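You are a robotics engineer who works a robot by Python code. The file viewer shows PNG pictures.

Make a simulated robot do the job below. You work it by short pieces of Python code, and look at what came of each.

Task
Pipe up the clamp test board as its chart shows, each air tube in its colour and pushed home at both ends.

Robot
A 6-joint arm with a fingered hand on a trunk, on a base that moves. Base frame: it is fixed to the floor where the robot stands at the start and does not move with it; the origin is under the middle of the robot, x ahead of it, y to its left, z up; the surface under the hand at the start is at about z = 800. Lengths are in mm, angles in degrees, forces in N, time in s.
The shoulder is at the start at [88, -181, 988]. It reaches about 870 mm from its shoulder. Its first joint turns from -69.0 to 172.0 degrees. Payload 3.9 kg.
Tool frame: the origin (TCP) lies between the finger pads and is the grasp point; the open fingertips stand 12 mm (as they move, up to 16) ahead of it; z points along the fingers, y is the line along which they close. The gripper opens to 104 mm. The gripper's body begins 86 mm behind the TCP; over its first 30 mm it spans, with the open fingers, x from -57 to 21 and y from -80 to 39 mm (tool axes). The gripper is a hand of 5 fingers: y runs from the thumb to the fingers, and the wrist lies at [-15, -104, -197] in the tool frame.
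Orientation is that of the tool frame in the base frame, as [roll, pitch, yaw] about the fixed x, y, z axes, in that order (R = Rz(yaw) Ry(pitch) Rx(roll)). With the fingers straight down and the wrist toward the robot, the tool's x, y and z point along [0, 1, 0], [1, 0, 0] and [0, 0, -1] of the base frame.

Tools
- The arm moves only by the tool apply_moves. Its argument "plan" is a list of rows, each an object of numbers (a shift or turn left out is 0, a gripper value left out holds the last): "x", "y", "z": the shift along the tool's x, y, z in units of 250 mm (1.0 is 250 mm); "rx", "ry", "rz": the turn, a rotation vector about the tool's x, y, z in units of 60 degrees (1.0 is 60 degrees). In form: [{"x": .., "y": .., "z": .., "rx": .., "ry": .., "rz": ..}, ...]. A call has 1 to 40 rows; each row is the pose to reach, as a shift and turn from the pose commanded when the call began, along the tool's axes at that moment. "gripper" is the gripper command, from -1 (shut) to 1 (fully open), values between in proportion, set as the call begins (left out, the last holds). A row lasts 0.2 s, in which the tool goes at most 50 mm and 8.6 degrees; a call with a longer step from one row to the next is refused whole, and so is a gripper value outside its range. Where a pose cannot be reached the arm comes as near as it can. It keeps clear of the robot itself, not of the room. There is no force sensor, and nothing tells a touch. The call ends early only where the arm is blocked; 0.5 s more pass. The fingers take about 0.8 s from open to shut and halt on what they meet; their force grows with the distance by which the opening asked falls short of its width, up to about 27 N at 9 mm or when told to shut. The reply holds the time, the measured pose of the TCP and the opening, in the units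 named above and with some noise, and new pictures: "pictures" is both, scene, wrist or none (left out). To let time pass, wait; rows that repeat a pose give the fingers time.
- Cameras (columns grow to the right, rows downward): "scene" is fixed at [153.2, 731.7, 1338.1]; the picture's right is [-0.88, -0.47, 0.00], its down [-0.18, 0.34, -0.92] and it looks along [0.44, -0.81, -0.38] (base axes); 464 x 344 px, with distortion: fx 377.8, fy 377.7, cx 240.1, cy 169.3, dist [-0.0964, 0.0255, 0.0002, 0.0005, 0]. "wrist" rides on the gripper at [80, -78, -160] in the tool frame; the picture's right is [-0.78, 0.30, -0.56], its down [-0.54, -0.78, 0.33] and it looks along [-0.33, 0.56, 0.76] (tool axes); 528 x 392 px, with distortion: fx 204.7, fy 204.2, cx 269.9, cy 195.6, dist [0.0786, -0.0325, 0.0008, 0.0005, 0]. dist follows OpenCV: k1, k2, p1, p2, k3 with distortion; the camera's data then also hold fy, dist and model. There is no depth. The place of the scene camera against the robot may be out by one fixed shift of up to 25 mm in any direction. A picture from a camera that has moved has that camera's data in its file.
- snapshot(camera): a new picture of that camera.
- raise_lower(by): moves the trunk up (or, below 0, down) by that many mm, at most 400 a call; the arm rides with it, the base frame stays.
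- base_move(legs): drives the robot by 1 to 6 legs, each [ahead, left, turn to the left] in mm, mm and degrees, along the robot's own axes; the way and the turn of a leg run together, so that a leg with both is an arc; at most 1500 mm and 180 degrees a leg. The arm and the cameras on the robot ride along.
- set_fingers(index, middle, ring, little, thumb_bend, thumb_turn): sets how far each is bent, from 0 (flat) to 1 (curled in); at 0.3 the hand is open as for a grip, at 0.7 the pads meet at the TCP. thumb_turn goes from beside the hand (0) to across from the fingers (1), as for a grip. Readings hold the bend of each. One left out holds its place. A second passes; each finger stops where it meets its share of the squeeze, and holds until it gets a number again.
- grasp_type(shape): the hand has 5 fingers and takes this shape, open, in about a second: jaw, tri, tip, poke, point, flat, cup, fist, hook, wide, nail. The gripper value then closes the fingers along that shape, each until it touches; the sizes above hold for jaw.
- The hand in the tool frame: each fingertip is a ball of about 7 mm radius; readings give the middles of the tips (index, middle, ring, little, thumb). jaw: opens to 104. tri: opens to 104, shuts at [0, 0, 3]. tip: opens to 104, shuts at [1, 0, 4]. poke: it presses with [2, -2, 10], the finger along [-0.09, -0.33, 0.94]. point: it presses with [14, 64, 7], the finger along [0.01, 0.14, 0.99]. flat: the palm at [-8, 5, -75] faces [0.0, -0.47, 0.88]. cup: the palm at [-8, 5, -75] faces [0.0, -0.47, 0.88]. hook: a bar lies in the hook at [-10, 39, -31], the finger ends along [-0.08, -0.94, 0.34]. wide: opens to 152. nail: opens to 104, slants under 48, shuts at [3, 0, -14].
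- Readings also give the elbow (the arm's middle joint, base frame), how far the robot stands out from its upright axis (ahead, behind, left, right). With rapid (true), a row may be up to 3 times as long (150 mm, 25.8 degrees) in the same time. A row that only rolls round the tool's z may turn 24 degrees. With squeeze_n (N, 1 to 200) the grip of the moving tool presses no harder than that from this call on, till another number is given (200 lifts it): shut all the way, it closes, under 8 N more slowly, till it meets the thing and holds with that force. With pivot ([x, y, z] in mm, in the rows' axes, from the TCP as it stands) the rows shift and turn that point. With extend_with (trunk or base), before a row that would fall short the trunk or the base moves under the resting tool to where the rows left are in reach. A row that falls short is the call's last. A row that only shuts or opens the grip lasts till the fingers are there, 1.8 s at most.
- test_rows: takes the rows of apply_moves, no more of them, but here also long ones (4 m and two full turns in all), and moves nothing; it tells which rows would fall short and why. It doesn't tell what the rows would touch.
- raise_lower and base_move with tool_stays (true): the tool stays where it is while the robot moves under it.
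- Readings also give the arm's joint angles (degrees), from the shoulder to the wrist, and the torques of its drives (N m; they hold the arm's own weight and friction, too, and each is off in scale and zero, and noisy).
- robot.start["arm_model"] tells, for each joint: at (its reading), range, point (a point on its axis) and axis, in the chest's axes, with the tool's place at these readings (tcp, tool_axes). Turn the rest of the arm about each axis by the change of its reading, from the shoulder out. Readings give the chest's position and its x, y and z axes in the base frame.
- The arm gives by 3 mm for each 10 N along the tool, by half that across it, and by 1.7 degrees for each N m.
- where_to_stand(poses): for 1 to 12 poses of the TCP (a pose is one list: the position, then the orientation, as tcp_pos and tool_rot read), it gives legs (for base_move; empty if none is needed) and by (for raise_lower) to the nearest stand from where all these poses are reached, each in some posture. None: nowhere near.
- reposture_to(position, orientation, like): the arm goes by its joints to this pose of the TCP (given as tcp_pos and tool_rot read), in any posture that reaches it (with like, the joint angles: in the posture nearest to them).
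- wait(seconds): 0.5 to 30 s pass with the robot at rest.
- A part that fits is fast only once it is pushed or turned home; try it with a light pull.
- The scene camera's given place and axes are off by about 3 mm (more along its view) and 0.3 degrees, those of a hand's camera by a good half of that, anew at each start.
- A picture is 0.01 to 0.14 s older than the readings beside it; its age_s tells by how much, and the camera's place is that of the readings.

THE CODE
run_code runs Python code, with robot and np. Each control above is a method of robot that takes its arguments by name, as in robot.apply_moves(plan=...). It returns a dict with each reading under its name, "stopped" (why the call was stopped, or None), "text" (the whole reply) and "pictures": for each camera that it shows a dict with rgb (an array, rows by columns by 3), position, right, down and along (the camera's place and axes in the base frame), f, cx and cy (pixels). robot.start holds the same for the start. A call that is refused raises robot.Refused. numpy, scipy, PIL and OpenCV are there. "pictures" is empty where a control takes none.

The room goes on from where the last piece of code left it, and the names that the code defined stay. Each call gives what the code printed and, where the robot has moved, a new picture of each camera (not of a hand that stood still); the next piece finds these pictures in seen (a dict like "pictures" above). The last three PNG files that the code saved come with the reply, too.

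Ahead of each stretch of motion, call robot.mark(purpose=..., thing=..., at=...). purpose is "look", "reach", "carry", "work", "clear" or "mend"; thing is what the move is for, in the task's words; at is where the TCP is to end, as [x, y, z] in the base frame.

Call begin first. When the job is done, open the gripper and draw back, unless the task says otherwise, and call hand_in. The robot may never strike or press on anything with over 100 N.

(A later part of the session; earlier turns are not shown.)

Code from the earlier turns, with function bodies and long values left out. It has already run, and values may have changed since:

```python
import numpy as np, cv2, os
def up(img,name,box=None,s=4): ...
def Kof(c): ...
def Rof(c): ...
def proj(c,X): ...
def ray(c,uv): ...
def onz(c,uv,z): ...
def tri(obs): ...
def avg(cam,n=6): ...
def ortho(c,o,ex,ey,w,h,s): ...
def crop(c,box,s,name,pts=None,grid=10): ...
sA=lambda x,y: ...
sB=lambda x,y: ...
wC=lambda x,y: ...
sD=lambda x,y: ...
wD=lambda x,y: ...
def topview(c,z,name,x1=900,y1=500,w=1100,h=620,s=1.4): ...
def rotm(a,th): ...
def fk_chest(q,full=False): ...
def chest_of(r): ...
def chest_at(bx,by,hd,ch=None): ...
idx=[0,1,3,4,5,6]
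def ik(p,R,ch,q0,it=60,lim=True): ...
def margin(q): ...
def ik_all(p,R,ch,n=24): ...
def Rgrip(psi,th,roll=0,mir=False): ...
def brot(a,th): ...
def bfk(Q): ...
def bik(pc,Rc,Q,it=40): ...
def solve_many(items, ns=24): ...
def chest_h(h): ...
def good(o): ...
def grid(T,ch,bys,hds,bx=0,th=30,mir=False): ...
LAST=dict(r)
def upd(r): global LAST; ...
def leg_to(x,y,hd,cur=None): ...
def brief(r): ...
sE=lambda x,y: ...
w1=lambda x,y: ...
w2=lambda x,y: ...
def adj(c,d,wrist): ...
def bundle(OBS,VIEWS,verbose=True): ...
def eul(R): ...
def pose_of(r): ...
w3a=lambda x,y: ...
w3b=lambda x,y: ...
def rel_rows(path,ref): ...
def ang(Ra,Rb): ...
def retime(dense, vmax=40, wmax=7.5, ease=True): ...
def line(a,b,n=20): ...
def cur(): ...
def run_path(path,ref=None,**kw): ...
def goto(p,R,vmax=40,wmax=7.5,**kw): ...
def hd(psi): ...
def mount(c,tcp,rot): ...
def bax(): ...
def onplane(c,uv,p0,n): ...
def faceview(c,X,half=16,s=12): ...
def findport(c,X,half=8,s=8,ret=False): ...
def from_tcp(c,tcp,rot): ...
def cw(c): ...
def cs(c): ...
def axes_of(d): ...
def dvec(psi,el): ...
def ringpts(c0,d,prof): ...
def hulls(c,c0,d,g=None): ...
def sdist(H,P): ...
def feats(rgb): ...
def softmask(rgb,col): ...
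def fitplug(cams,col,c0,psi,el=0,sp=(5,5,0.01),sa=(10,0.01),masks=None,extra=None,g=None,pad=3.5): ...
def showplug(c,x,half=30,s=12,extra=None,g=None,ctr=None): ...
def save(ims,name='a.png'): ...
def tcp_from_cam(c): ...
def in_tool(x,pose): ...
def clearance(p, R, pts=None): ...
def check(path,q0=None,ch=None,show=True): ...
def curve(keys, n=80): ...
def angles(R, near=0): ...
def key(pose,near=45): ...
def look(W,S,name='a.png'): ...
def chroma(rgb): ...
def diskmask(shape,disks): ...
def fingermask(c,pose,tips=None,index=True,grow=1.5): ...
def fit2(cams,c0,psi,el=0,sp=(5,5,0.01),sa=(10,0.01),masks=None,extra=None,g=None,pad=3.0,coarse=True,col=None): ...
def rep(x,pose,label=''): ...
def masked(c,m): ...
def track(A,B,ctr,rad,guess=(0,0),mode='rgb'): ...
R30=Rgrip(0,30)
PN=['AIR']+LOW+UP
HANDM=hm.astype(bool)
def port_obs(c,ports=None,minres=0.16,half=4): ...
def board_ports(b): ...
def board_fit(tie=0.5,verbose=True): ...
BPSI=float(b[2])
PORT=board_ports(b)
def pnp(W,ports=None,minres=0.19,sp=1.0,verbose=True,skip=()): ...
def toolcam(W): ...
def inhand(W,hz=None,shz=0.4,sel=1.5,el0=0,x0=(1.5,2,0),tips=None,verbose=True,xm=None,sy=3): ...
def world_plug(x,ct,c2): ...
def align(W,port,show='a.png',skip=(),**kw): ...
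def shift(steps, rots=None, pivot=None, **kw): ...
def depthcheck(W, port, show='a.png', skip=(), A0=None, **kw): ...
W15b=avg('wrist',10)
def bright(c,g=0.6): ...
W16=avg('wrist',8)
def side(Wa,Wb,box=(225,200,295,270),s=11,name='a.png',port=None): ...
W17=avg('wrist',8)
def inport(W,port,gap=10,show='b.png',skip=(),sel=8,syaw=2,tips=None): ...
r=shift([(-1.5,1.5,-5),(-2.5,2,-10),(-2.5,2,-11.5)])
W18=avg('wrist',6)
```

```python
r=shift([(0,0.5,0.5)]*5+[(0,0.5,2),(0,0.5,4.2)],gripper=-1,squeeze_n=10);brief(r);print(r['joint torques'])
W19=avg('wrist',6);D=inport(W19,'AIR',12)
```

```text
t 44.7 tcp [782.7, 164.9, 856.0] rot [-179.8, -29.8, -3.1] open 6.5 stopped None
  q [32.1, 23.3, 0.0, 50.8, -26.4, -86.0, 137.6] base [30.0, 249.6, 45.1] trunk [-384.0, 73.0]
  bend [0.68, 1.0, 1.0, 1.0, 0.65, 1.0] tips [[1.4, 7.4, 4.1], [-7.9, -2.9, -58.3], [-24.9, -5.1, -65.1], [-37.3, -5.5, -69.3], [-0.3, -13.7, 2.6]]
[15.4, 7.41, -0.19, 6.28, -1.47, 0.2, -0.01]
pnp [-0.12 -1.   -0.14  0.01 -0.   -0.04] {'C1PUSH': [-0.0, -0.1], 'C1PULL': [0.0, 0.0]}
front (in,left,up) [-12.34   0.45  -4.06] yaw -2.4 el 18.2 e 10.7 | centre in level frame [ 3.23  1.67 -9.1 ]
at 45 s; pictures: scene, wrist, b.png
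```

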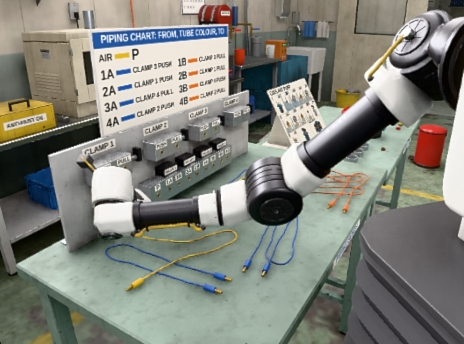

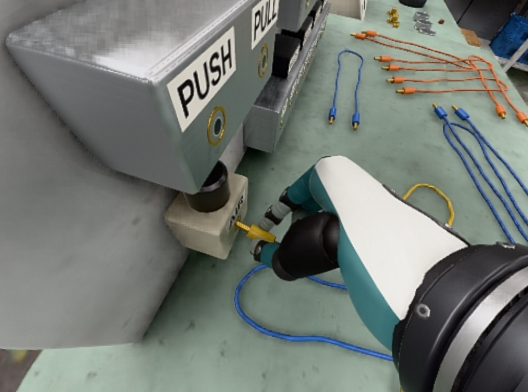

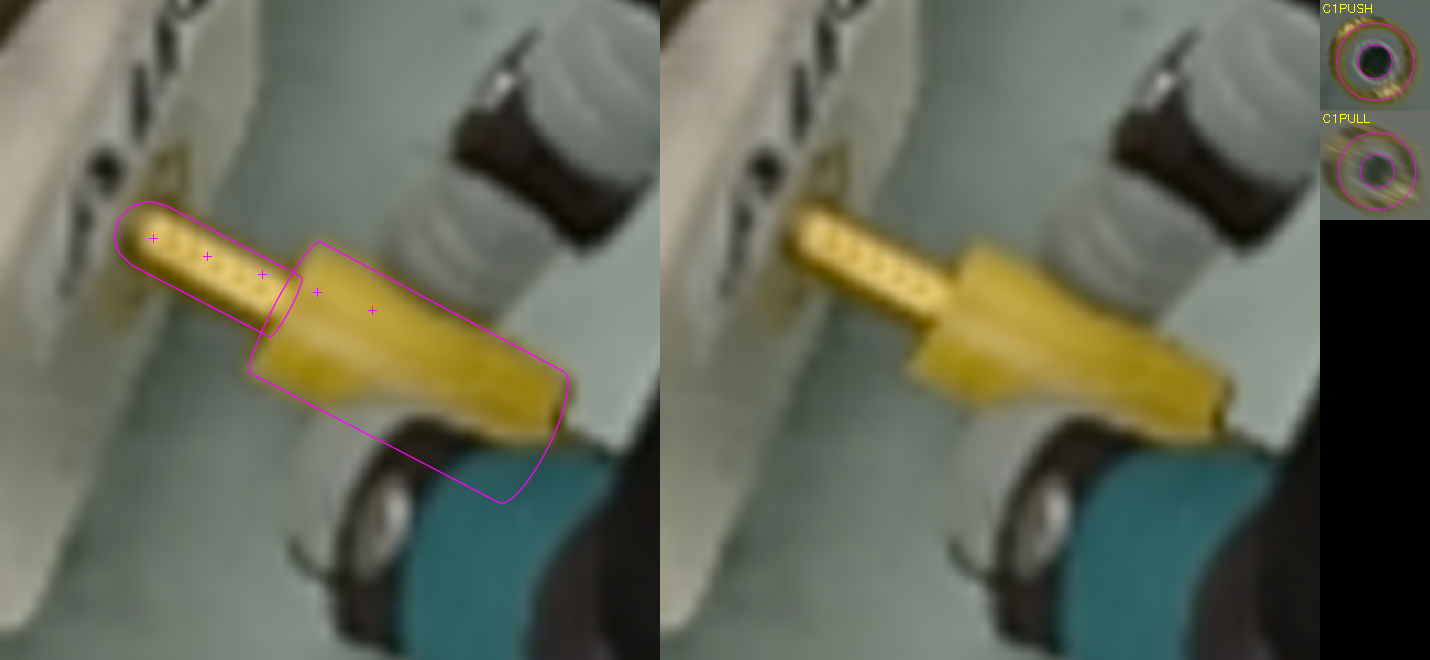

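```python
def inport_held(W,port,hz,gap=10,show='b.png',skip=(),tips=None,shz=0.1):
    c2,ims=pnp(W,skip=tuple(skip)+(port,));n,u,w=bax()
    M=Rof(c2).T@Rof(toolcam(W));pose=(c2['position']-M@toolcam(W)['position'],M@R30)
    yy,xx=np.mgrid[:392,:528];a,b_=proj(c2,[PORT[port],PORT[port]-10*n]);e=(b_-a)/np.linalg.norm(b_-a)
    m=(((xx-a[0])*e[0]+(yy-a[1])*e[1])<2.0)|fingermask(c2,pose,tips,grow=1.0)
    def ex(x):
        d=dvec(x[3],x[4]);t=((PORT[port]-x[:3])@n)/(d@n);q=x[:3]+t*d-PORT[port];return np.array([q@u/0.5,q@w/0.05,((M.T@(x[:3]-pose[0]))[2]-hz)/shz])
    x,sd,e=fit2([c2],PORT[port]-n*(gap+12.5),BPSI,0,sp=(8,5,5),sa=(6,6),masks=[m],extra=ex)
    d=dvec(x[3],x[4]);F=x[:3]+12.5*d-PORT[port];C=x[:3]-PORT[port]
    print('gap %.1f'%-(F@n),'centre off axis (left,up)',np.array([C@u,C@w]),'yaw %.1f el %.1f e %.1f'%(x[3]-BPSI,x[4],e),'| centre in level frame',M.T@(x[:3]-pose[0]),'port in level frame',M.T@(PORT[port]-pose[0]))
    if show:
        ctr=proj(c2,x[:3]+8*d)[0];save([showplug(bright(c2,.75),x,30,11,proj(c2,[PORT[port]-t*n for t in (0,5,10,15,20)]),ctr=ctr),crop(bright(c2,.75),(ctr[0]-30,ctr[1]-30,ctr[0]+30,ctr[1]+30),11,None,None,0),np.vstack(ims[:6]) if ims else np.zeros((9,9,3),np.uint8)],show)
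    return dict(x=x,gap=-(F@n),off=np.array([C@u,C@w]),lvl=M.T@(x[:3]-pose[0]),pose=pose,c=c2)
for hz in (-2,-4,-6):D=inport_held(W19,'AIR',hz,12,show=None)
```

```text
pnp [-0.12 -1.   -0.14  0.01 -0.   -0.04] {'C1PUSH': [-0.0, -0.1], 'C1PULL': [0.0, 0.0]}
gap 12.9 centre off axis (left,up) [ 4.31 -0.9 ] yaw -10.8 el 2.0 e 8.0 | centre in level frame [ 2.26  5.04 -2.05] port in level frame [27.39  0.85 -1.02]
pnp [-0.12 -1.   -0.14  0.01 -0.   -0.04] {'C1PUSH': [-0.0, -0.1], 'C1PULL': [0.0, 0.0]}
gap 12.6 centre off axis (left,up) [ 3.41 -2.86] yaw -8.9 el 6.5 e 7.0 | centre in level frame [ 2.57  4.14 -4.01] port in level frame [27.39  0.85 -1.02]
pnp [-0.12 -1.   -0.14  0.01 -0.   -0.04] {'C1PUSH': [-0.0, -0.1], 'C1PULL': [0.0, 0.0]}
gap 12.3 centre off axis (left,up) [ 2.59 -4.83] yaw -7.4 el 11.1 e 7.0 | centre in level frame [ 2.95  3.32 -5.97] port in level frame [27.39  0.85 -1.02]
at 45 s; pictures: none, as the robot has not moved
```

```python
robot.mark(purpose='work',thing='yellow air tube, first end, into AIR',at=(cur()[0]+bax()[0]*13).tolist())
r=shift([(0.5,-2,1.3),(1,-3.6,2.3),(3,-3.6,2.3),(5,-3.6,2.3),(7,-3.6,2.3)]);brief(r);print(r['joint torques'])
W20=avg('wrist',6);D=inport_held(W20,'AIR',-3.5,7)
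```

```text
t 46.1 tcp [789.2, 162.1, 858.9] rot [-179.8, -29.6, -2.9] open 5.7 stopped None
  q [33.2, 23.8, 0.0, 49.0, -26.2, -85.2, 137.2] base [29.9, 249.6, 45.1] trunk [-384.0, 73.0]
  bend [0.68, 1.0, 1.0, 1.0, 0.65, 1.0] tips [[1.4, 7.4, 4.1], [-7.9, -2.9, -58.3], [-23.8, -5.1, -66.1], [-37.3, -5.5, -69.3], [-1.3, -11.9, 3.3]]
[16.55, 8.43, 0.11, 6.62, -1.77, 0.77, 0.13]
pnp [-0.43 -1.82  1.13  0.06  0.03 -0.02] {'C1PUSH': [-0.0, -0.1], 'C1PULL': [-0.0, 0.1]}
gap 8.4 centre off axis (left,up) [ 0.35 -0.36] yaw -3.8 el 1.0 e 7.1 | centre in level frame [ 1.01  5.04 -3.5 ] port in level frame [21.9   4.79 -2.99]
at 46 s; pictures: scene, wrist, b.png
```

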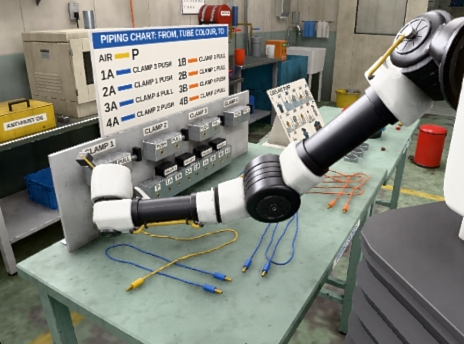

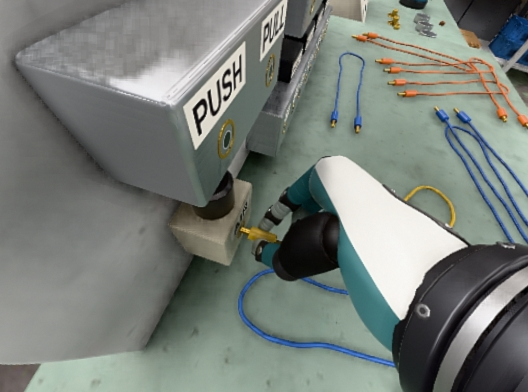

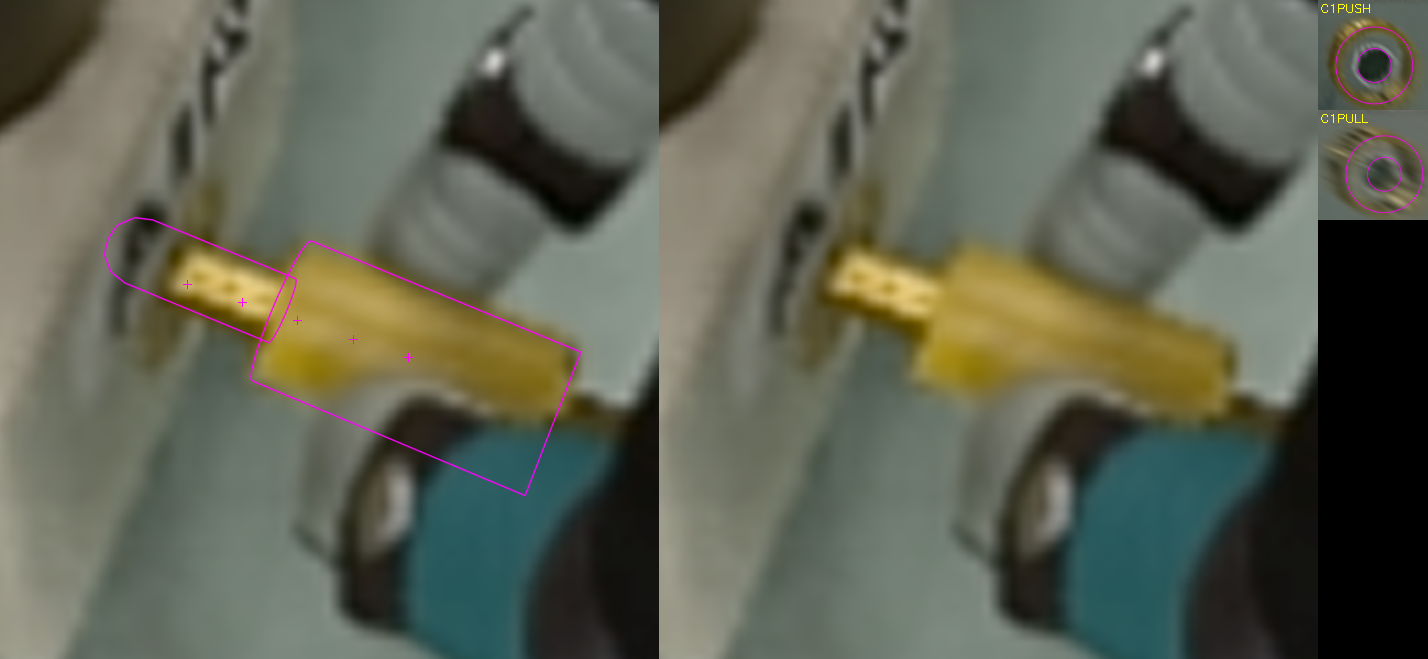

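```python
def force(r,r0):
    ch=chest_of(r);q=np.array(r['joint angles']);a,B,pts,axs=fk_chest(q,True)
    J=np.array([np.cross(axs[i],a-pts[i]) for i in idx])/1000
    dt=(np.array(r['joint torques'])-np.array(r0['joint torques']))[idx];wt=1/np.array([.6,.6,.4,.15,.15,.08])
    F=ch[1]@np.linalg.lstsq(J*wt[:,None],dt*wt,rcond=None)[0];n,u,w=bax();return np.array([F@n,F@u,F@w])
rfree=dict(LAST);rfree['joint torques']=[15.4,7.41,-0.19,5.8,-1.47,0.1,0.0];print(force(LAST,rfree))
r=shift([(2,-0.3,0),(4,-0.3,0),(6,-0.3,0)]);brief(r);print(r['joint torques'],force(r,rfree))
W21=avg('wrist',6);D=inport_held(W21,'AIR',-3.5,3)
```

```text
[3.74 0.36 0.32]
t 46.9 tcp [793.4, 161.8, 860.2] rot [-179.8, -29.6, -2.9] open 5.4 stopped None
  q [34.4, 23.9, 0.0, 46.9, -26.3, -84.1, 137.2] base [29.9, 249.6, 45.1] trunk [-384.0, 73.0]
  bend [0.68, 1.0, 1.0, 1.0, 0.65, 1.0] tips [[1.4, 7.4, 4.1], [-7.9, -2.9, -58.3], [-23.8, -5.1, -66.1], [-37.3, -5.5, -69.3], [-2.4, -13.5, 2.9]]
[18.0, 10.1, 0.13, 6.33, -2.04, 1.52, 0.24] [ 9.39 -0.61 -1.03]
pnp [-0.1  -1.64  1.09  0.05  0.01 -0.02] {'C1PUSH': [-0.0, -0.1], 'C1PULL': [-0.0, 0.1]}
gap 6.4 centre off axis (left,up) [0.16 0.57] yaw -2.6 el -1.7 e 8.3 | centre in level frame [-0.76  4.78 -3.51] port in level frame [18.16  4.7  -3.92]
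at 47 s; pictures: scene, wrist, b.png
```

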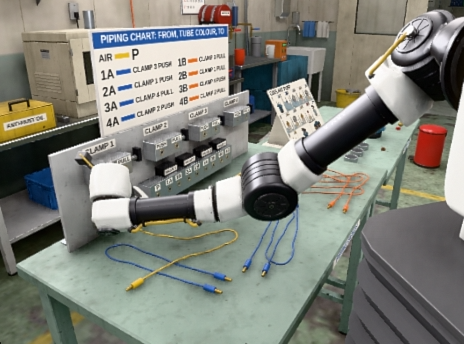

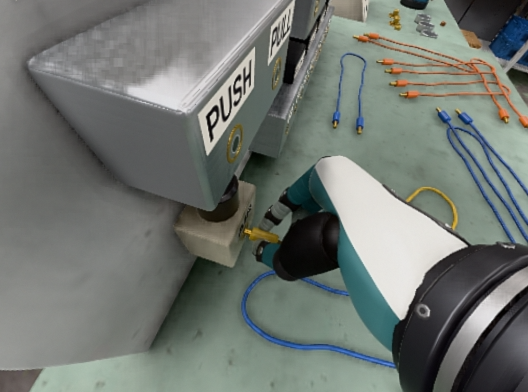

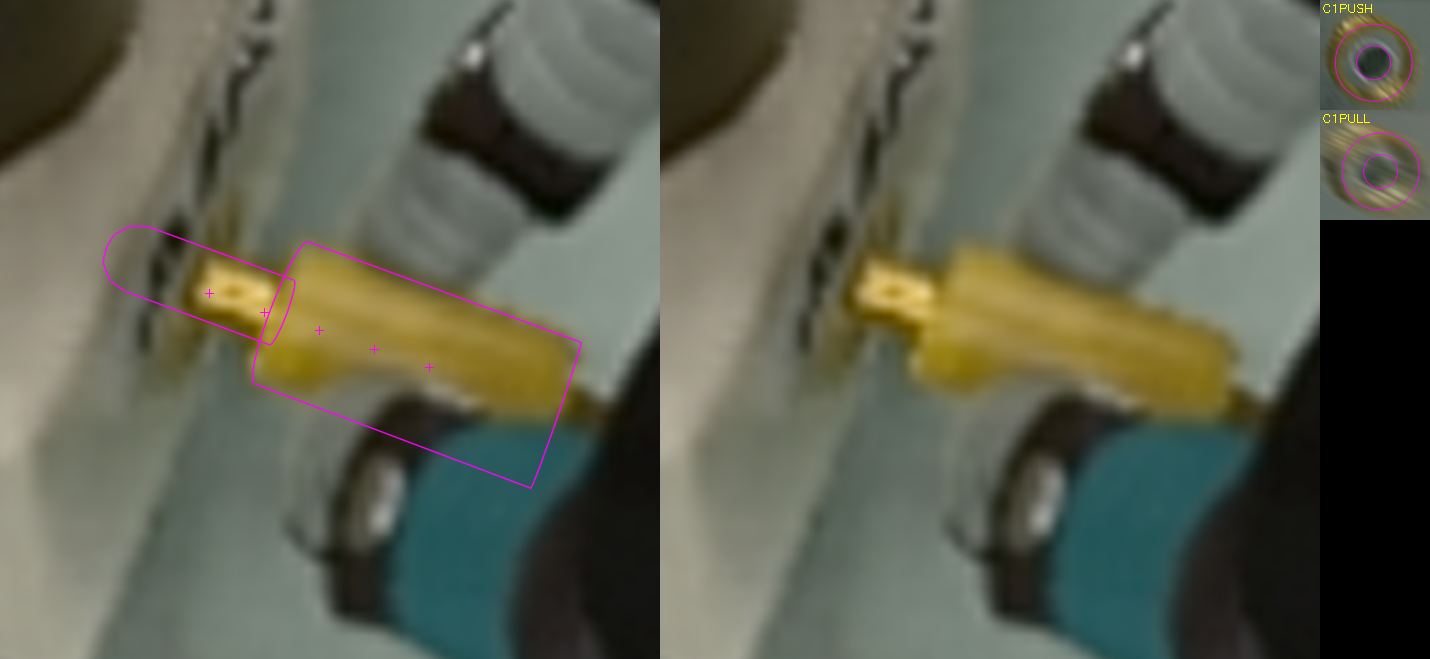

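```python
r=shift([(0,0,0),(0,0,0),(2,0,-0.3),(4,0,-0.3),(6,0,-0.3)],gripper=-1,squeeze_n=22);brief(r);print(r['joint torques'],force(r,rfree))
W22=avg('wrist',6);D=inport_held(W22,'AIR',-3.5,2)
```

```text
t 48.3 tcp [795.4, 161.4, 860.7] rot [-179.7, -29.4, -3.1] open 2.6 stopped None
  q [35.8, 23.9, 0.0, 44.5, -26.6, -83.2, 137.2] base [29.8, 249.6, 45.1] trunk [-384.0, 73.0]
  bend [0.67, 1.0, 1.0, 1.0, 0.65, 1.0] tips [[0.8, 8.6, 5.7], [-7.9, -2.9, -58.3], [-23.8, -5.1, -66.1], [-37.3, -5.5, -69.3], [-3.0, -11.4, 2.3]]
[18.9, 11.5, 0.07, 6.73, -2.25, 2.85, 0.41] [17.74 -0.79 -3.69]
pnp [-0.41 -1.79  4.2   0.07  0.03 -0.02] {'C1PUSH': [0.0, -0.1], 'C1PULL': [-0.0, 0.1]}
gap 5.5 centre off axis (left,up) [-1.56 -0.53] yaw 0.1 el 1.7 e 9.0 | centre in level frame [-2.63  4.49 -3.5 ] port in level frame [15.34  6.16 -2.78]
at 48 s; pictures: scene, wrist, b.png
```

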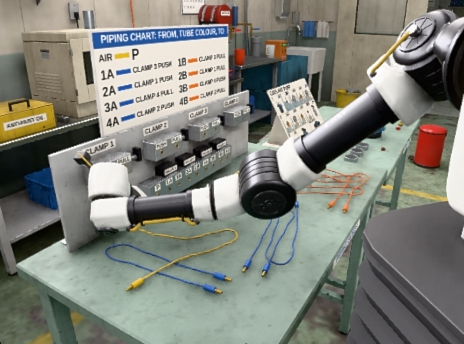

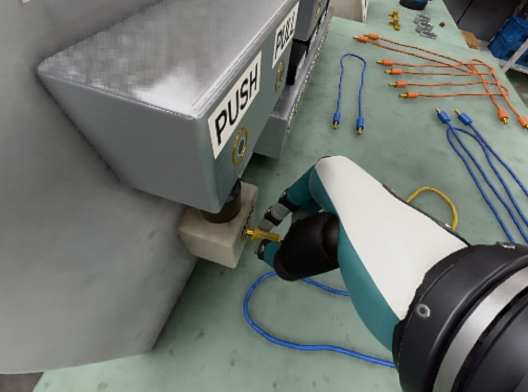

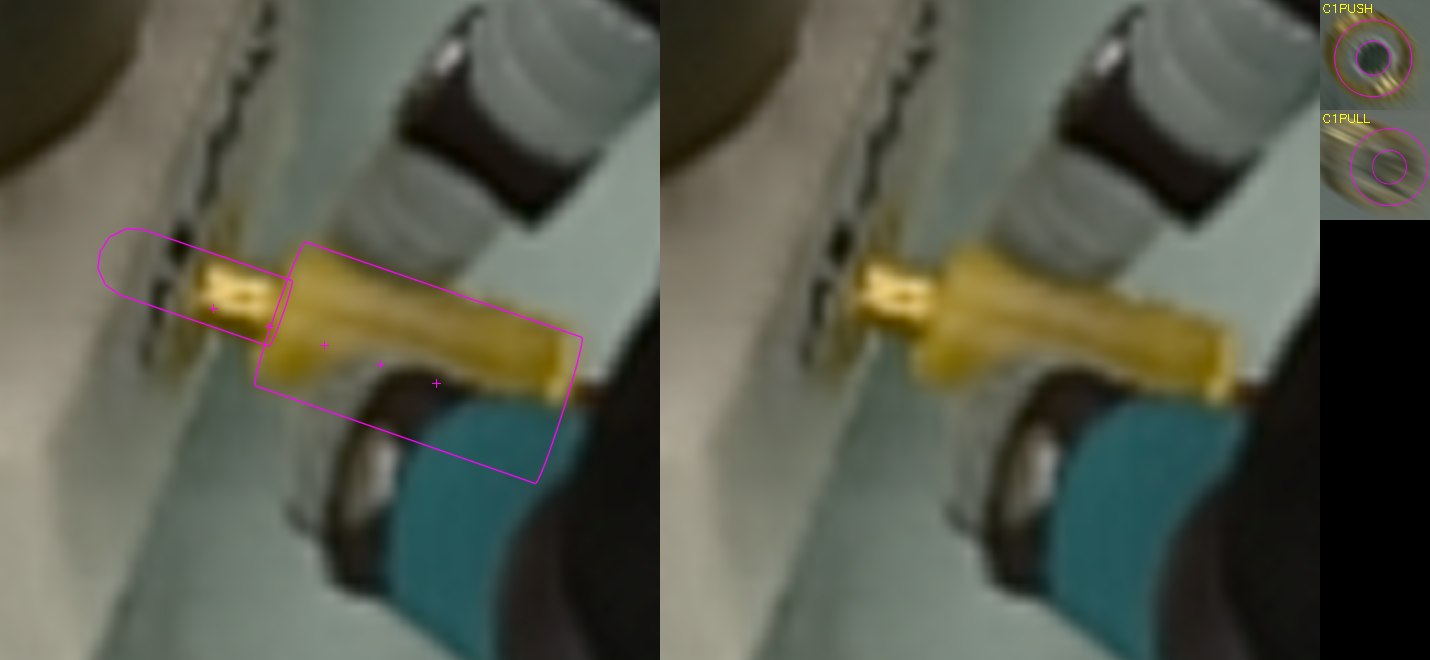

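```python
r=shift([(-3,0,0),(-6,0,0),(-8,0,0)]);brief(r);print(r['joint torques'],force(r,rfree))
W23=avg('wrist',6);D=inport_held(W23,'AIR',-3.5,5,show='a.png')
r=shift([(-2,0,0),(-4,0,0)]);brief(r);print(r['joint torques'],force(r,rfree))
W24=avg('wrist',6);D=inport_held(W24,'AIR',-3.5,5)
```

```text
t 49.1 tcp [795.6, 160.1, 861.4] rot [-179.8, -30.0, -3.2] open 2.4 stopped None
  q [34.3, 24.0, 0.0, 47.4, -26.5, -84.2, 137.4] base [30.2, 249.6, 45.1] trunk [-384.0, 73.0]
  bend [0.69, 1.0, 1.0, 1.0, 0.65, 1.0] tips [[1.2, 6.0, 4.5], [-7.9, -2.9, -58.3], [-23.8, -5.1, -66.1], [-37.3, -5.5, -69.3], [-4.2, -12.5, 1.1]]
[13.9, 5.88, 0.02, 5.04, -0.86, 0.4, -0.06] [ 1.41  0.73 -3.77]
pnp [  0.79   2.38 -13.52  -0.03  -0.09  -0.05] {'C1PUSH': [-0.1, 0.1], 'C1PULL': [0.2, -0.1]}
gap 12.2 centre off axis (left,up) [10.49 12.91] yaw -19.2 el -28.3 e 12.3 | centre in level frame [-2.34  6.23 -3.52] port in level frame [ 20.35  -4.12 -16.4 ]
t 49.8 tcp [792.0, 160.3, 860.7] rot [-179.8, -30.2, -2.9] open 2.4 stopped None
  q [33.2, 24.0, 0.0, 49.3, -26.4, -85.0, 137.4] base [30.1, 249.6, 45.1] trunk [-384.0, 73.0]
  bend [0.69, 1.0, 1.0, 1.0, 0.65, 1.0] tips [[1.2, 6.0, 4.5], [-7.9, -2.9, -58.3], [-23.8, -5.1, -66.1], [-37.3, -5.5, -69.3], [-2.0, -12.4, 2.6]]
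[12.0, 5.36, -0.22, 4.49, -0.45, -0.85, -0.34] [-5.46 -0.17 -3.05]
pnp [ 0.32 -0.7   1.15  0.04  0.   -0.01] {'C1PUSH': [0.0, -0.1], 'C1PULL': [-0.0, 0.1]}
gap 6.8 centre off axis (left,up) [0.74 1.79] yaw -4.8 el -5.3 e 8.2 | centre in level frame [-1.28  5.87 -3.53] port in level frame [17.88  5.2  -5.35]
at 50 s; pictures: scene, wrist, a.png, b.png
```

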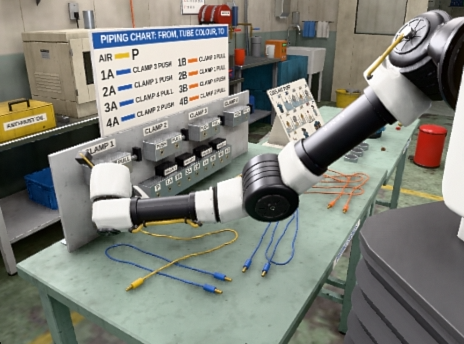

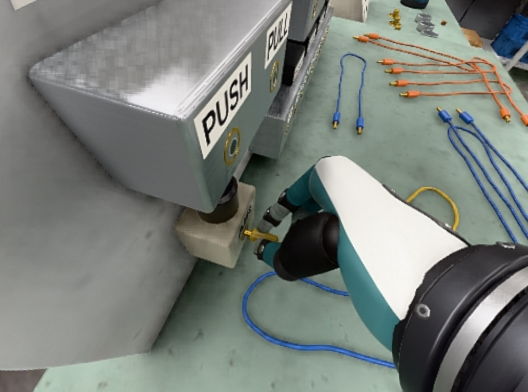

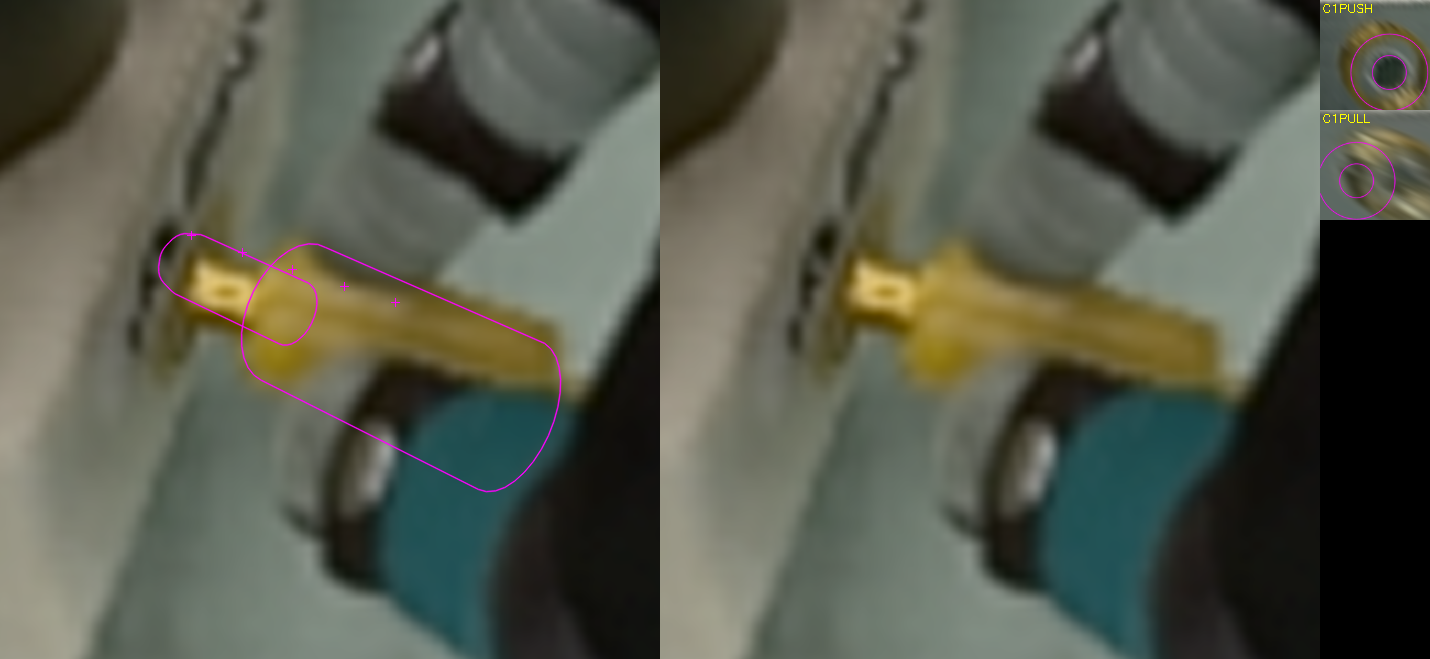

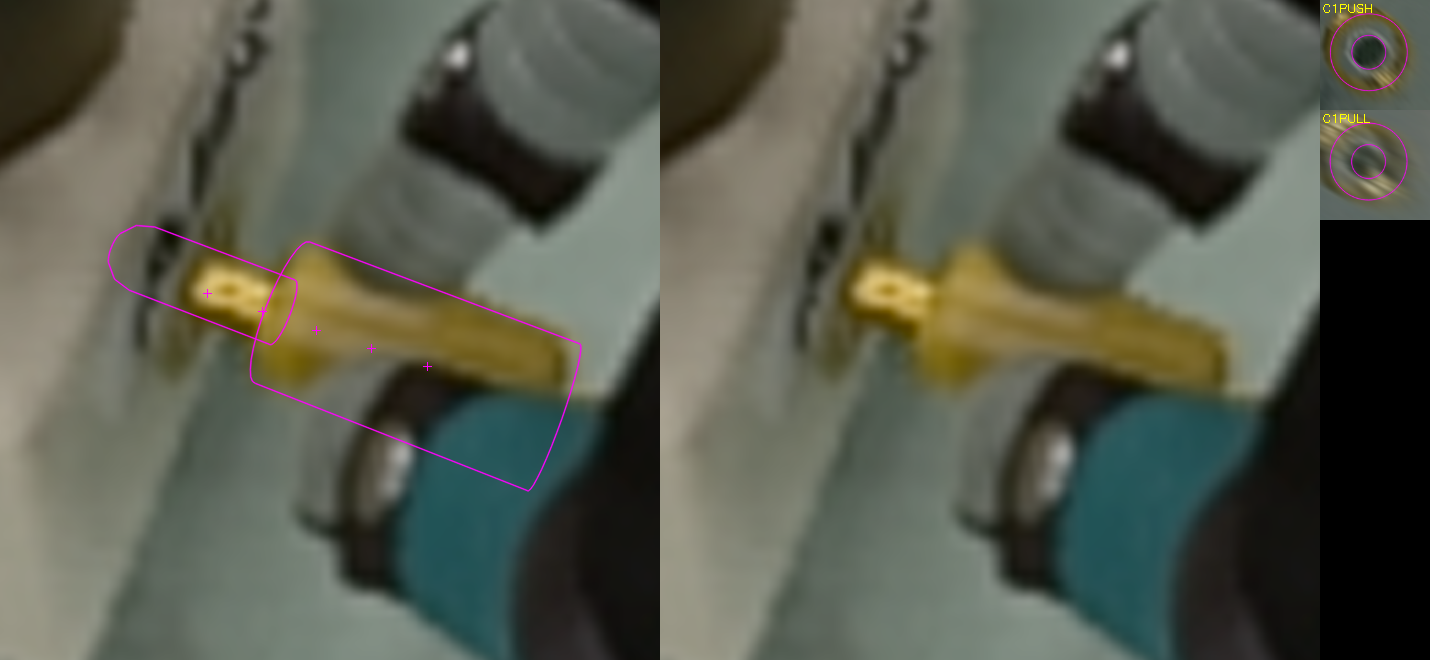

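```python
r=shift([(0,0,0)]*3,gripper=-0.55);brief(r);print(r['joint torques'],force(r,rfree))
W25=avg('wrist',8)
def port_obs(c,ports=None,minres=0.16,half=4):
    out={};ims=[]
    for k in ports or PN:
        X=PORT[k];uv=proj(c,X)[0]
        if not(12<uv[0]<c['rgb'].shape[1]-12 and 12<uv[1]<c['rgb'].shape[0]-12):continue
        if c['rgb'].shape[1]==528 and HANDM[int(uv[1]),int(uv[0])] and np.linalg.norm(uv-[235,228])>25:continue
        n,u,w=bax();J=np.array([proj(c,X+u)[0]-uv,proj(c,X+w)[0]-uv]);sv=np.linalg.svd(J,compute_uv=False)
        if sv[1]<minres:continue
        uv2,Y,im=findport(c,X,half,ret=True)
        if np.isfinite(uv2).all():
            out[k]=uv2;im=cv2.resize(im,(110,110));cv2.putText(im,k,(2,12),0,.4,(255,255,0),1);ims.append(im)
    return out,ims
D=inport(W25,'AIR',6,sel=3,syaw=3)
```

```text
t 51.5 tcp [789.5, 160.3, 858.4] rot [-179.7, -29.9, -3.0] open 23.4 stopped None
  q [32.9, 23.9, 0.0, 49.5, -26.2, -85.1, 137.3] base [30.0, 249.6, 45.1] trunk [-384.0, 73.0]
  bend [0.6, 0.93, 0.95, 0.96, 0.61, 1.0] tips [[0.1, 19.4, 4.1], [-9.1, -4.2, -48.2], [-24.7, -6.9, -56.3], [-35.7, -7.8, -61.7], [0.0, -19.7, 2.6]]
[14.79, 7.97, -0.01, 5.74, -1.42, -0.09, 0.04] [-0.18 -0.91 -0.24]
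pnp [ 0.35 -1.01  0.96 -0.03  0.05  0.1 ] {'C1PUSH': [0.1, -0.0], 'C1PULL': [-0.2, -0.0]}
front (in,left,up) [-6.91 -0.32  0.03] yaw -0.1 el -0.3 e 7.8 | centre in level frame [ 2.08  4.09 -3.46]
at 52 s; pictures: scene, wrist, b.png
```

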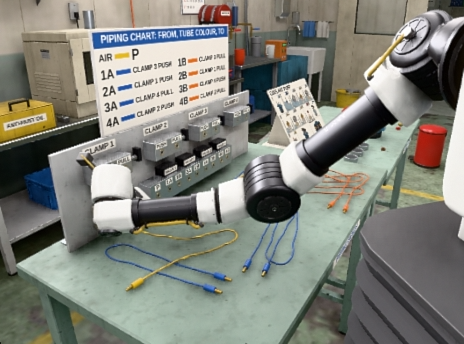

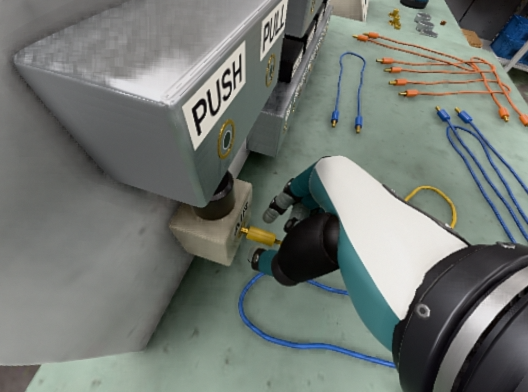

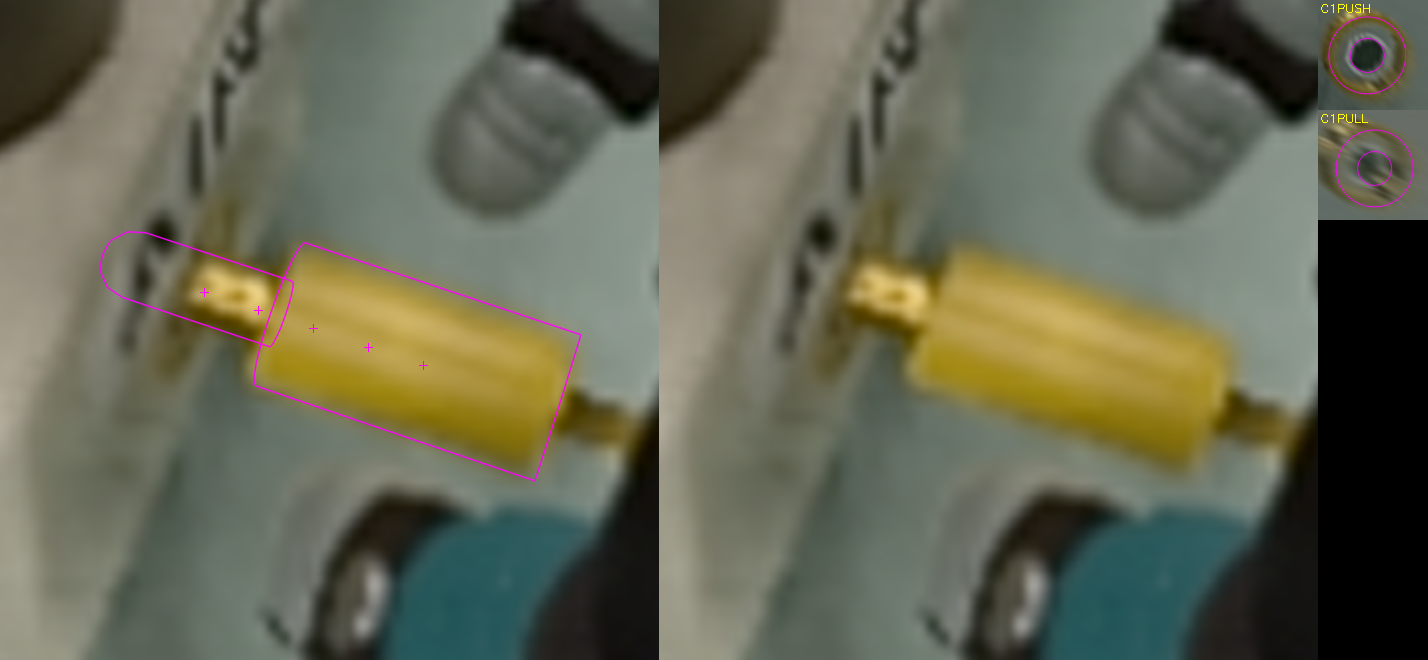

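```python
r=shift([(-8,1.5,-0.3),(-18,3,-0.5),(-22,3,-0.5)]);brief(r)
r=shift([(0,0,0)]*4,gripper=-0.89);brief(r);print(r['joint torques'],force(r,rfree))
W26=avg('wrist',8);D=inport(W26,'AIR',6,sel=3,syaw=3)
```

```text
t 52.5 tcp [767.8, 164.7, 859.0] rot [-179.7, -29.9, -3.0] open 23.3 stopped None
  q [28.4, 23.2, 0.0, 57.3, -25.7, -89.2, 137.3] base [30.0, 249.6, 45.1] trunk [-384.0, 73.0]
  bend [0.6, 0.93, 0.95, 0.96, 0.61, 1.0] tips [[0.1, 19.4, 4.1], [-9.1, -4.2, -48.2], [-25.0, -6.5, -55.3], [-35.7, -7.8, -61.7], [0.0, -19.7, 2.6]]
t 54.3 tcp [767.9, 164.8, 859.1] rot [-179.7, -29.9, -3.0] open 7.1 stopped None
  q [28.4, 23.2, 0.0, 57.3, -25.7, -89.2, 137.3] base [29.9, 249.6, 45.1] trunk [-384.0, 73.0]
  bend [0.68, 0.93, 0.95, 0.96, 0.68, 1.0] tips [[1.1, 10.3, 3.7], [-8.9, -4.2, -46.1], [-25.0, -6.5, -55.3], [-35.7, -7.8, -61.7], [0.1, -10.0, 2.9]]
[13.98, 7.3, -0.19, 5.42, -1.4, -0.03, -0.04] [-0.13 -0.9  -1.11]
pnp [-0.04  0.72 -0.32  0.01 -0.01 -0.01] {'C1PUSH': [-0.0, 0.0], 'C1PULL': [0.1, -0.0]}
front (in,left,up) [-6.97  0.17 -0.16] yaw -0.8 el 1.3 e 8.2 | centre in level frame [23.81  1.02 -4.02]
at 54 s; pictures: scene, wrist, b.png
```

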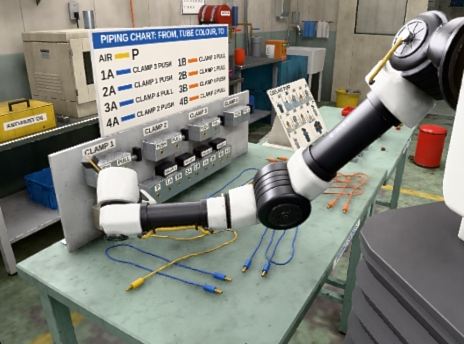

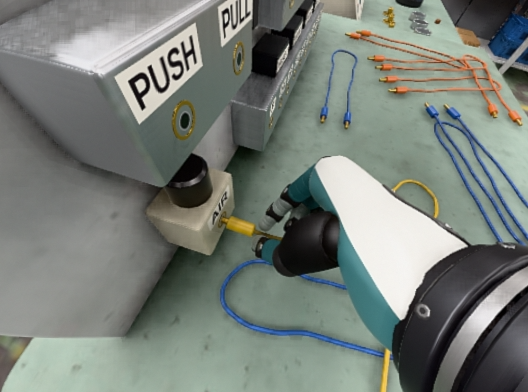

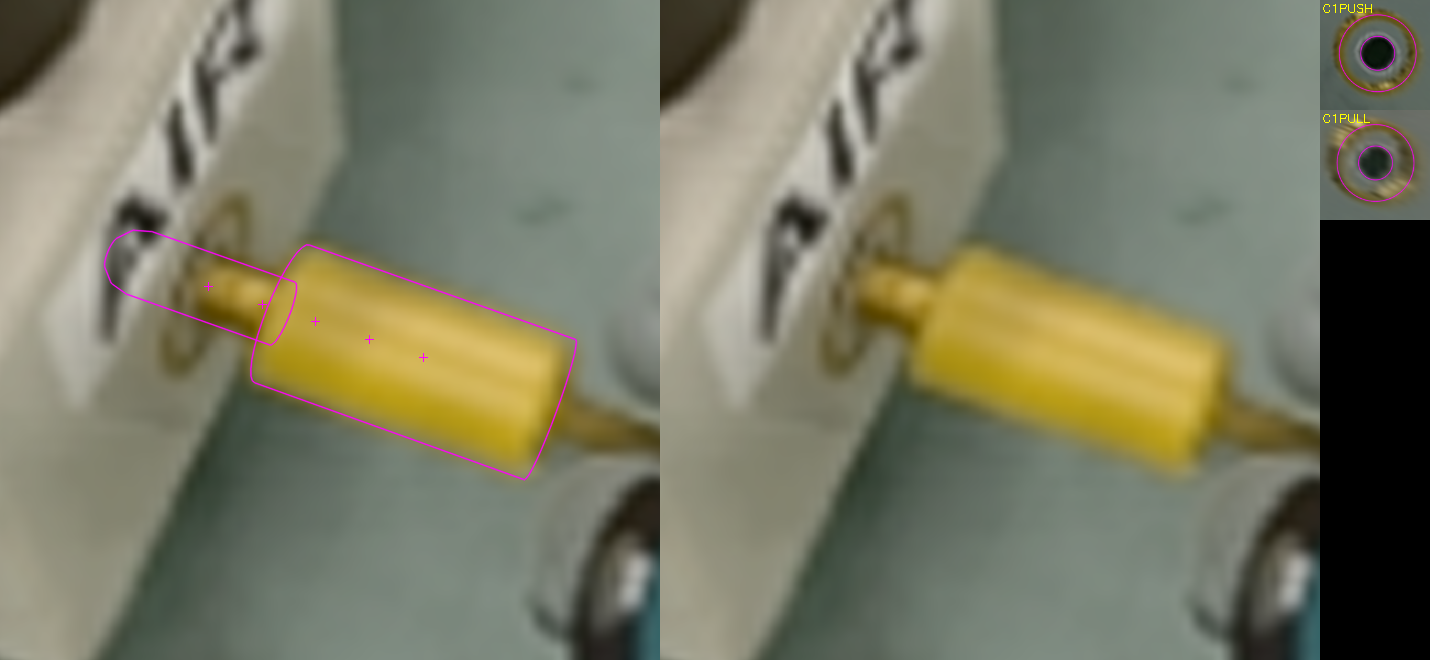

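```python
r=shift([(2,0.8,-1.3),(4,0.8,-1.5),(7,0.8,-1.5),(10,0.8,-1.7),(13,0.8,-1.8),(15,0.8,-2)],gripper=-0.95);brief(r);print(r['joint torques'],force(r,rfree))
W27=avg('wrist',8);D=inport(W27,'AIR',3,sel=3,syaw=3)
```

```text
t 56.0 tcp [775.0, 164.3, 857.2] rot [-179.8, -29.2, -3.2] open 5.3 stopped None
  q [31.5, 23.2, 0.0, 51.6, -26.1, -86.9, 137.4] base [29.8, 249.6, 45.1] trunk [-384.0, 73.0]
  bend [0.69, 0.98, 0.99, 1.0, 0.72, 1.0] tips [[1.0, 9.0, 3.3], [-9.1, -3.5, -54.9], [-25.1, -6.6, -61.9], [-35.9, -6.0, -66.4], [-2.7, -5.6, 1.1]]
[19.08, 11.04, 0.03, 6.86, -2.18, 2.78, 0.29] [16.12  0.33 -2.85]
pnp [-0.42 -0.41 -0.14  0.03  0.   -0.04] {'C1PUSH': [-0.0, -0.0], 'C1PULL': [0.1, 0.1]}
front (in,left,up) [-5.07  0.   -0.04] yaw -0.1 el 0.4 e 6.4 | centre in level frame [17.9   1.14 -1.9 ]
at 56 s; pictures: scene, wrist, b.png
```

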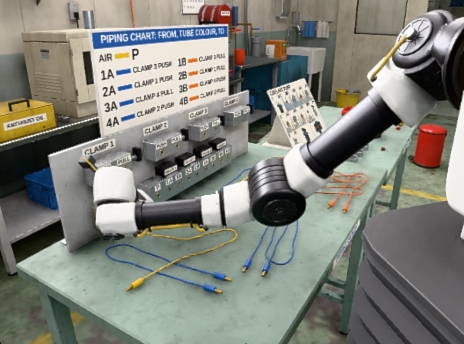

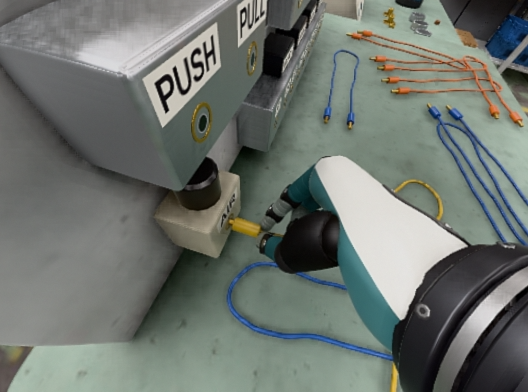

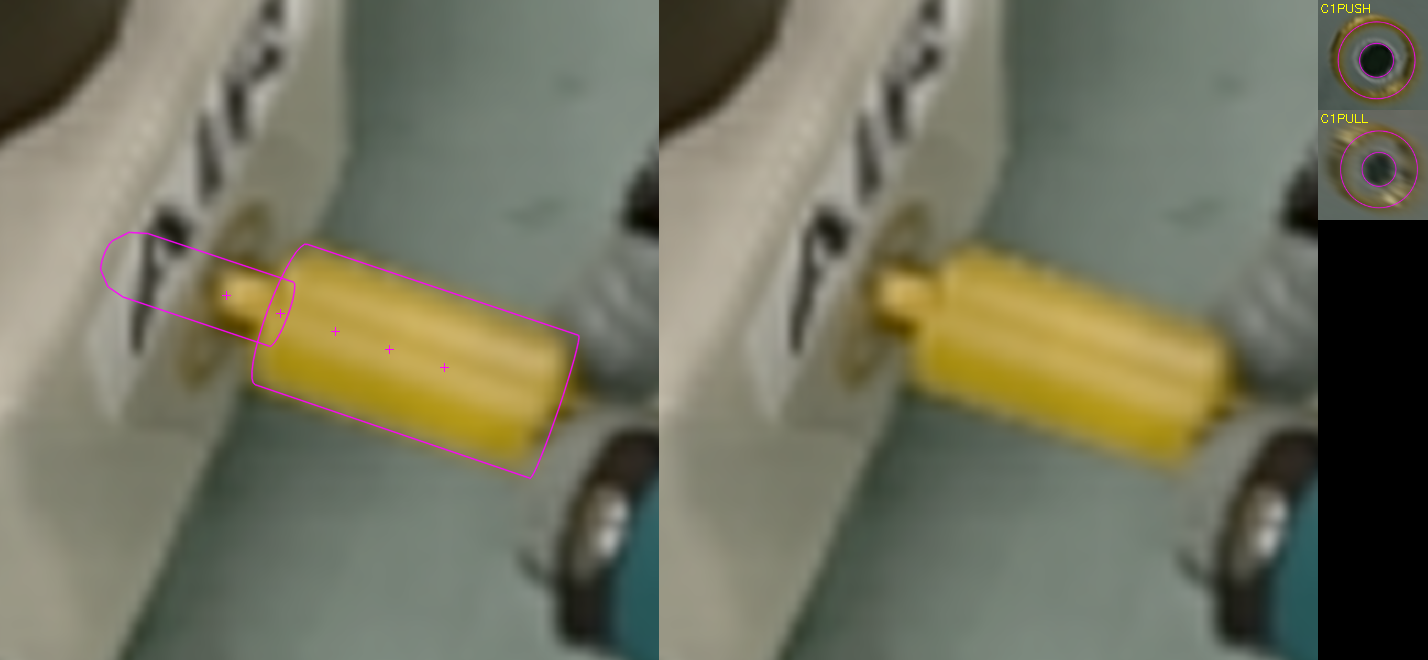

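```python
r=shift([(2,0,0.3),(4,0,0.6)]);brief(r);print(r['joint torques'],force(r,rfree))
W28=avg('wrist',8);D=inport(W28,'AIR',3,sel=3,syaw=3)
```

```text
t 60.4 tcp [777.3, 164.0, 857.8] rot [-179.8, -29.1, -3.3] open 5.2 stopped None
  q [32.2, 23.3, 0.0, 50.5, -26.0, -86.6, 137.3] base [29.8, 249.6, 45.1] trunk [-384.0, 73.0]
  bend [0.68, 0.98, 1.0, 1.0, 0.72, 1.0] tips [[1.0, 9.0, 3.3], [-7.2, -2.9, -55.0], [-25.1, -6.6, -61.9], [-37.2, -7.0, -68.4], [-4.4, -5.6, 2.0]]
[20.56, 12.31, -0.1, 7.62, -2.6, 3.61, 0.4] [20.77  0.56 -2.6 ]
pnp [ 0.04 -0.23  0.74  0.06  0.   -0.02] {'C1PUSH': [0.0, -0.1], 'C1PULL': [-0.0, 0.1]}
front (in,left,up) [-4.01 -0.03 -0.01] yaw 0.4 el 0.2 e 6.2 | centre in level frame [16.94  1.66 -2.22]
at 60 s; pictures: scene, wrist, b.png
```

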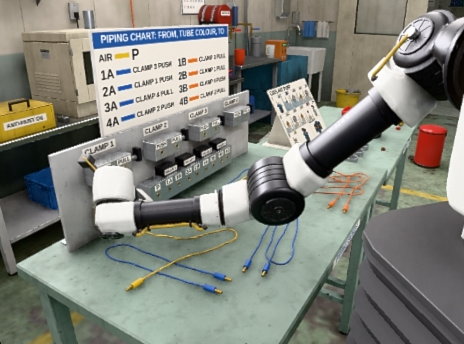

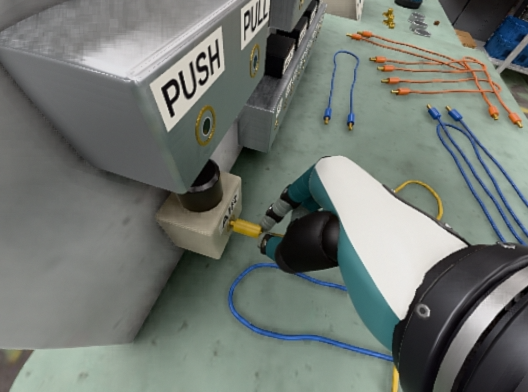

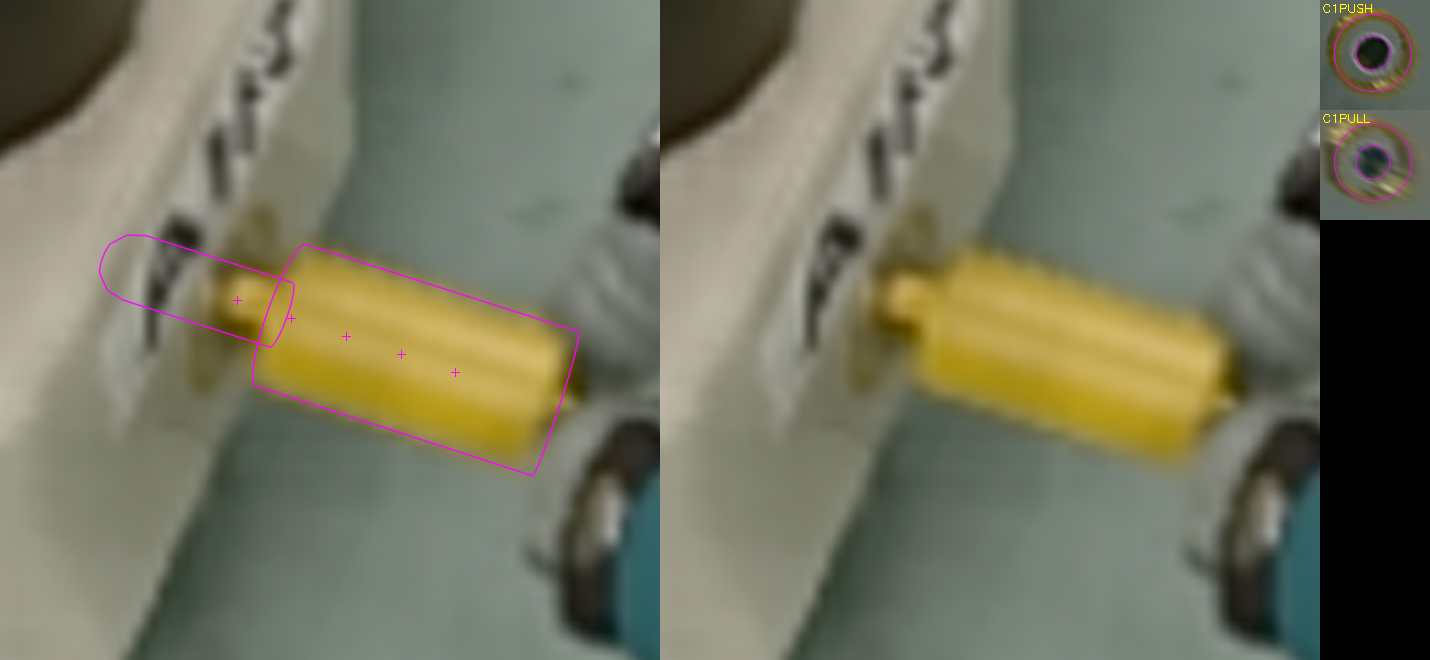

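```python
r=shift([(-5,0,0),(-10,0,0),(-13,0,0)]);brief(r);print(r['joint torques'],force(r,rfree))
W29=avg('wrist',8);D=inport(W29,'AIR',5,sel=3,syaw=3)
```

```text
t 61.5 tcp [774.4, 164.8, 856.3] rot [-179.8, -30.0, -3.0] open 4.3 stopped None
  q [29.7, 23.2, 0.0, 54.8, -25.9, -87.9, 137.5] base [30.2, 249.6, 45.1] trunk [-384.0, 73.0]
  bend [0.7, 0.98, 1.0, 1.0, 0.72, 1.0] tips [[0.9, 8.2, 2.7], [-7.2, -2.9, -55.0], [-24.8, -6.0, -63.1], [-37.2, -7.0, -68.4], [-1.6, -6.1, 2.7]]
[13.0, 6.72, 0.2, 5.03, -0.94, 0.02, -0.08] [ 0.25 -0.69 -3.31]
pnp [-0.27 -1.18  0.5   0.    0.04  0.03] {'C1PUSH': [0.1, -0.1], 'C1PULL': [-0.1, 0.0]}
front (in,left,up) [-4.15  0.03 -0.08] yaw -0.4 el 1.1 e 7.5 | centre in level frame [20.6   0.58 -3.01]
at 62 s; pictures: scene, wrist, b.png
```

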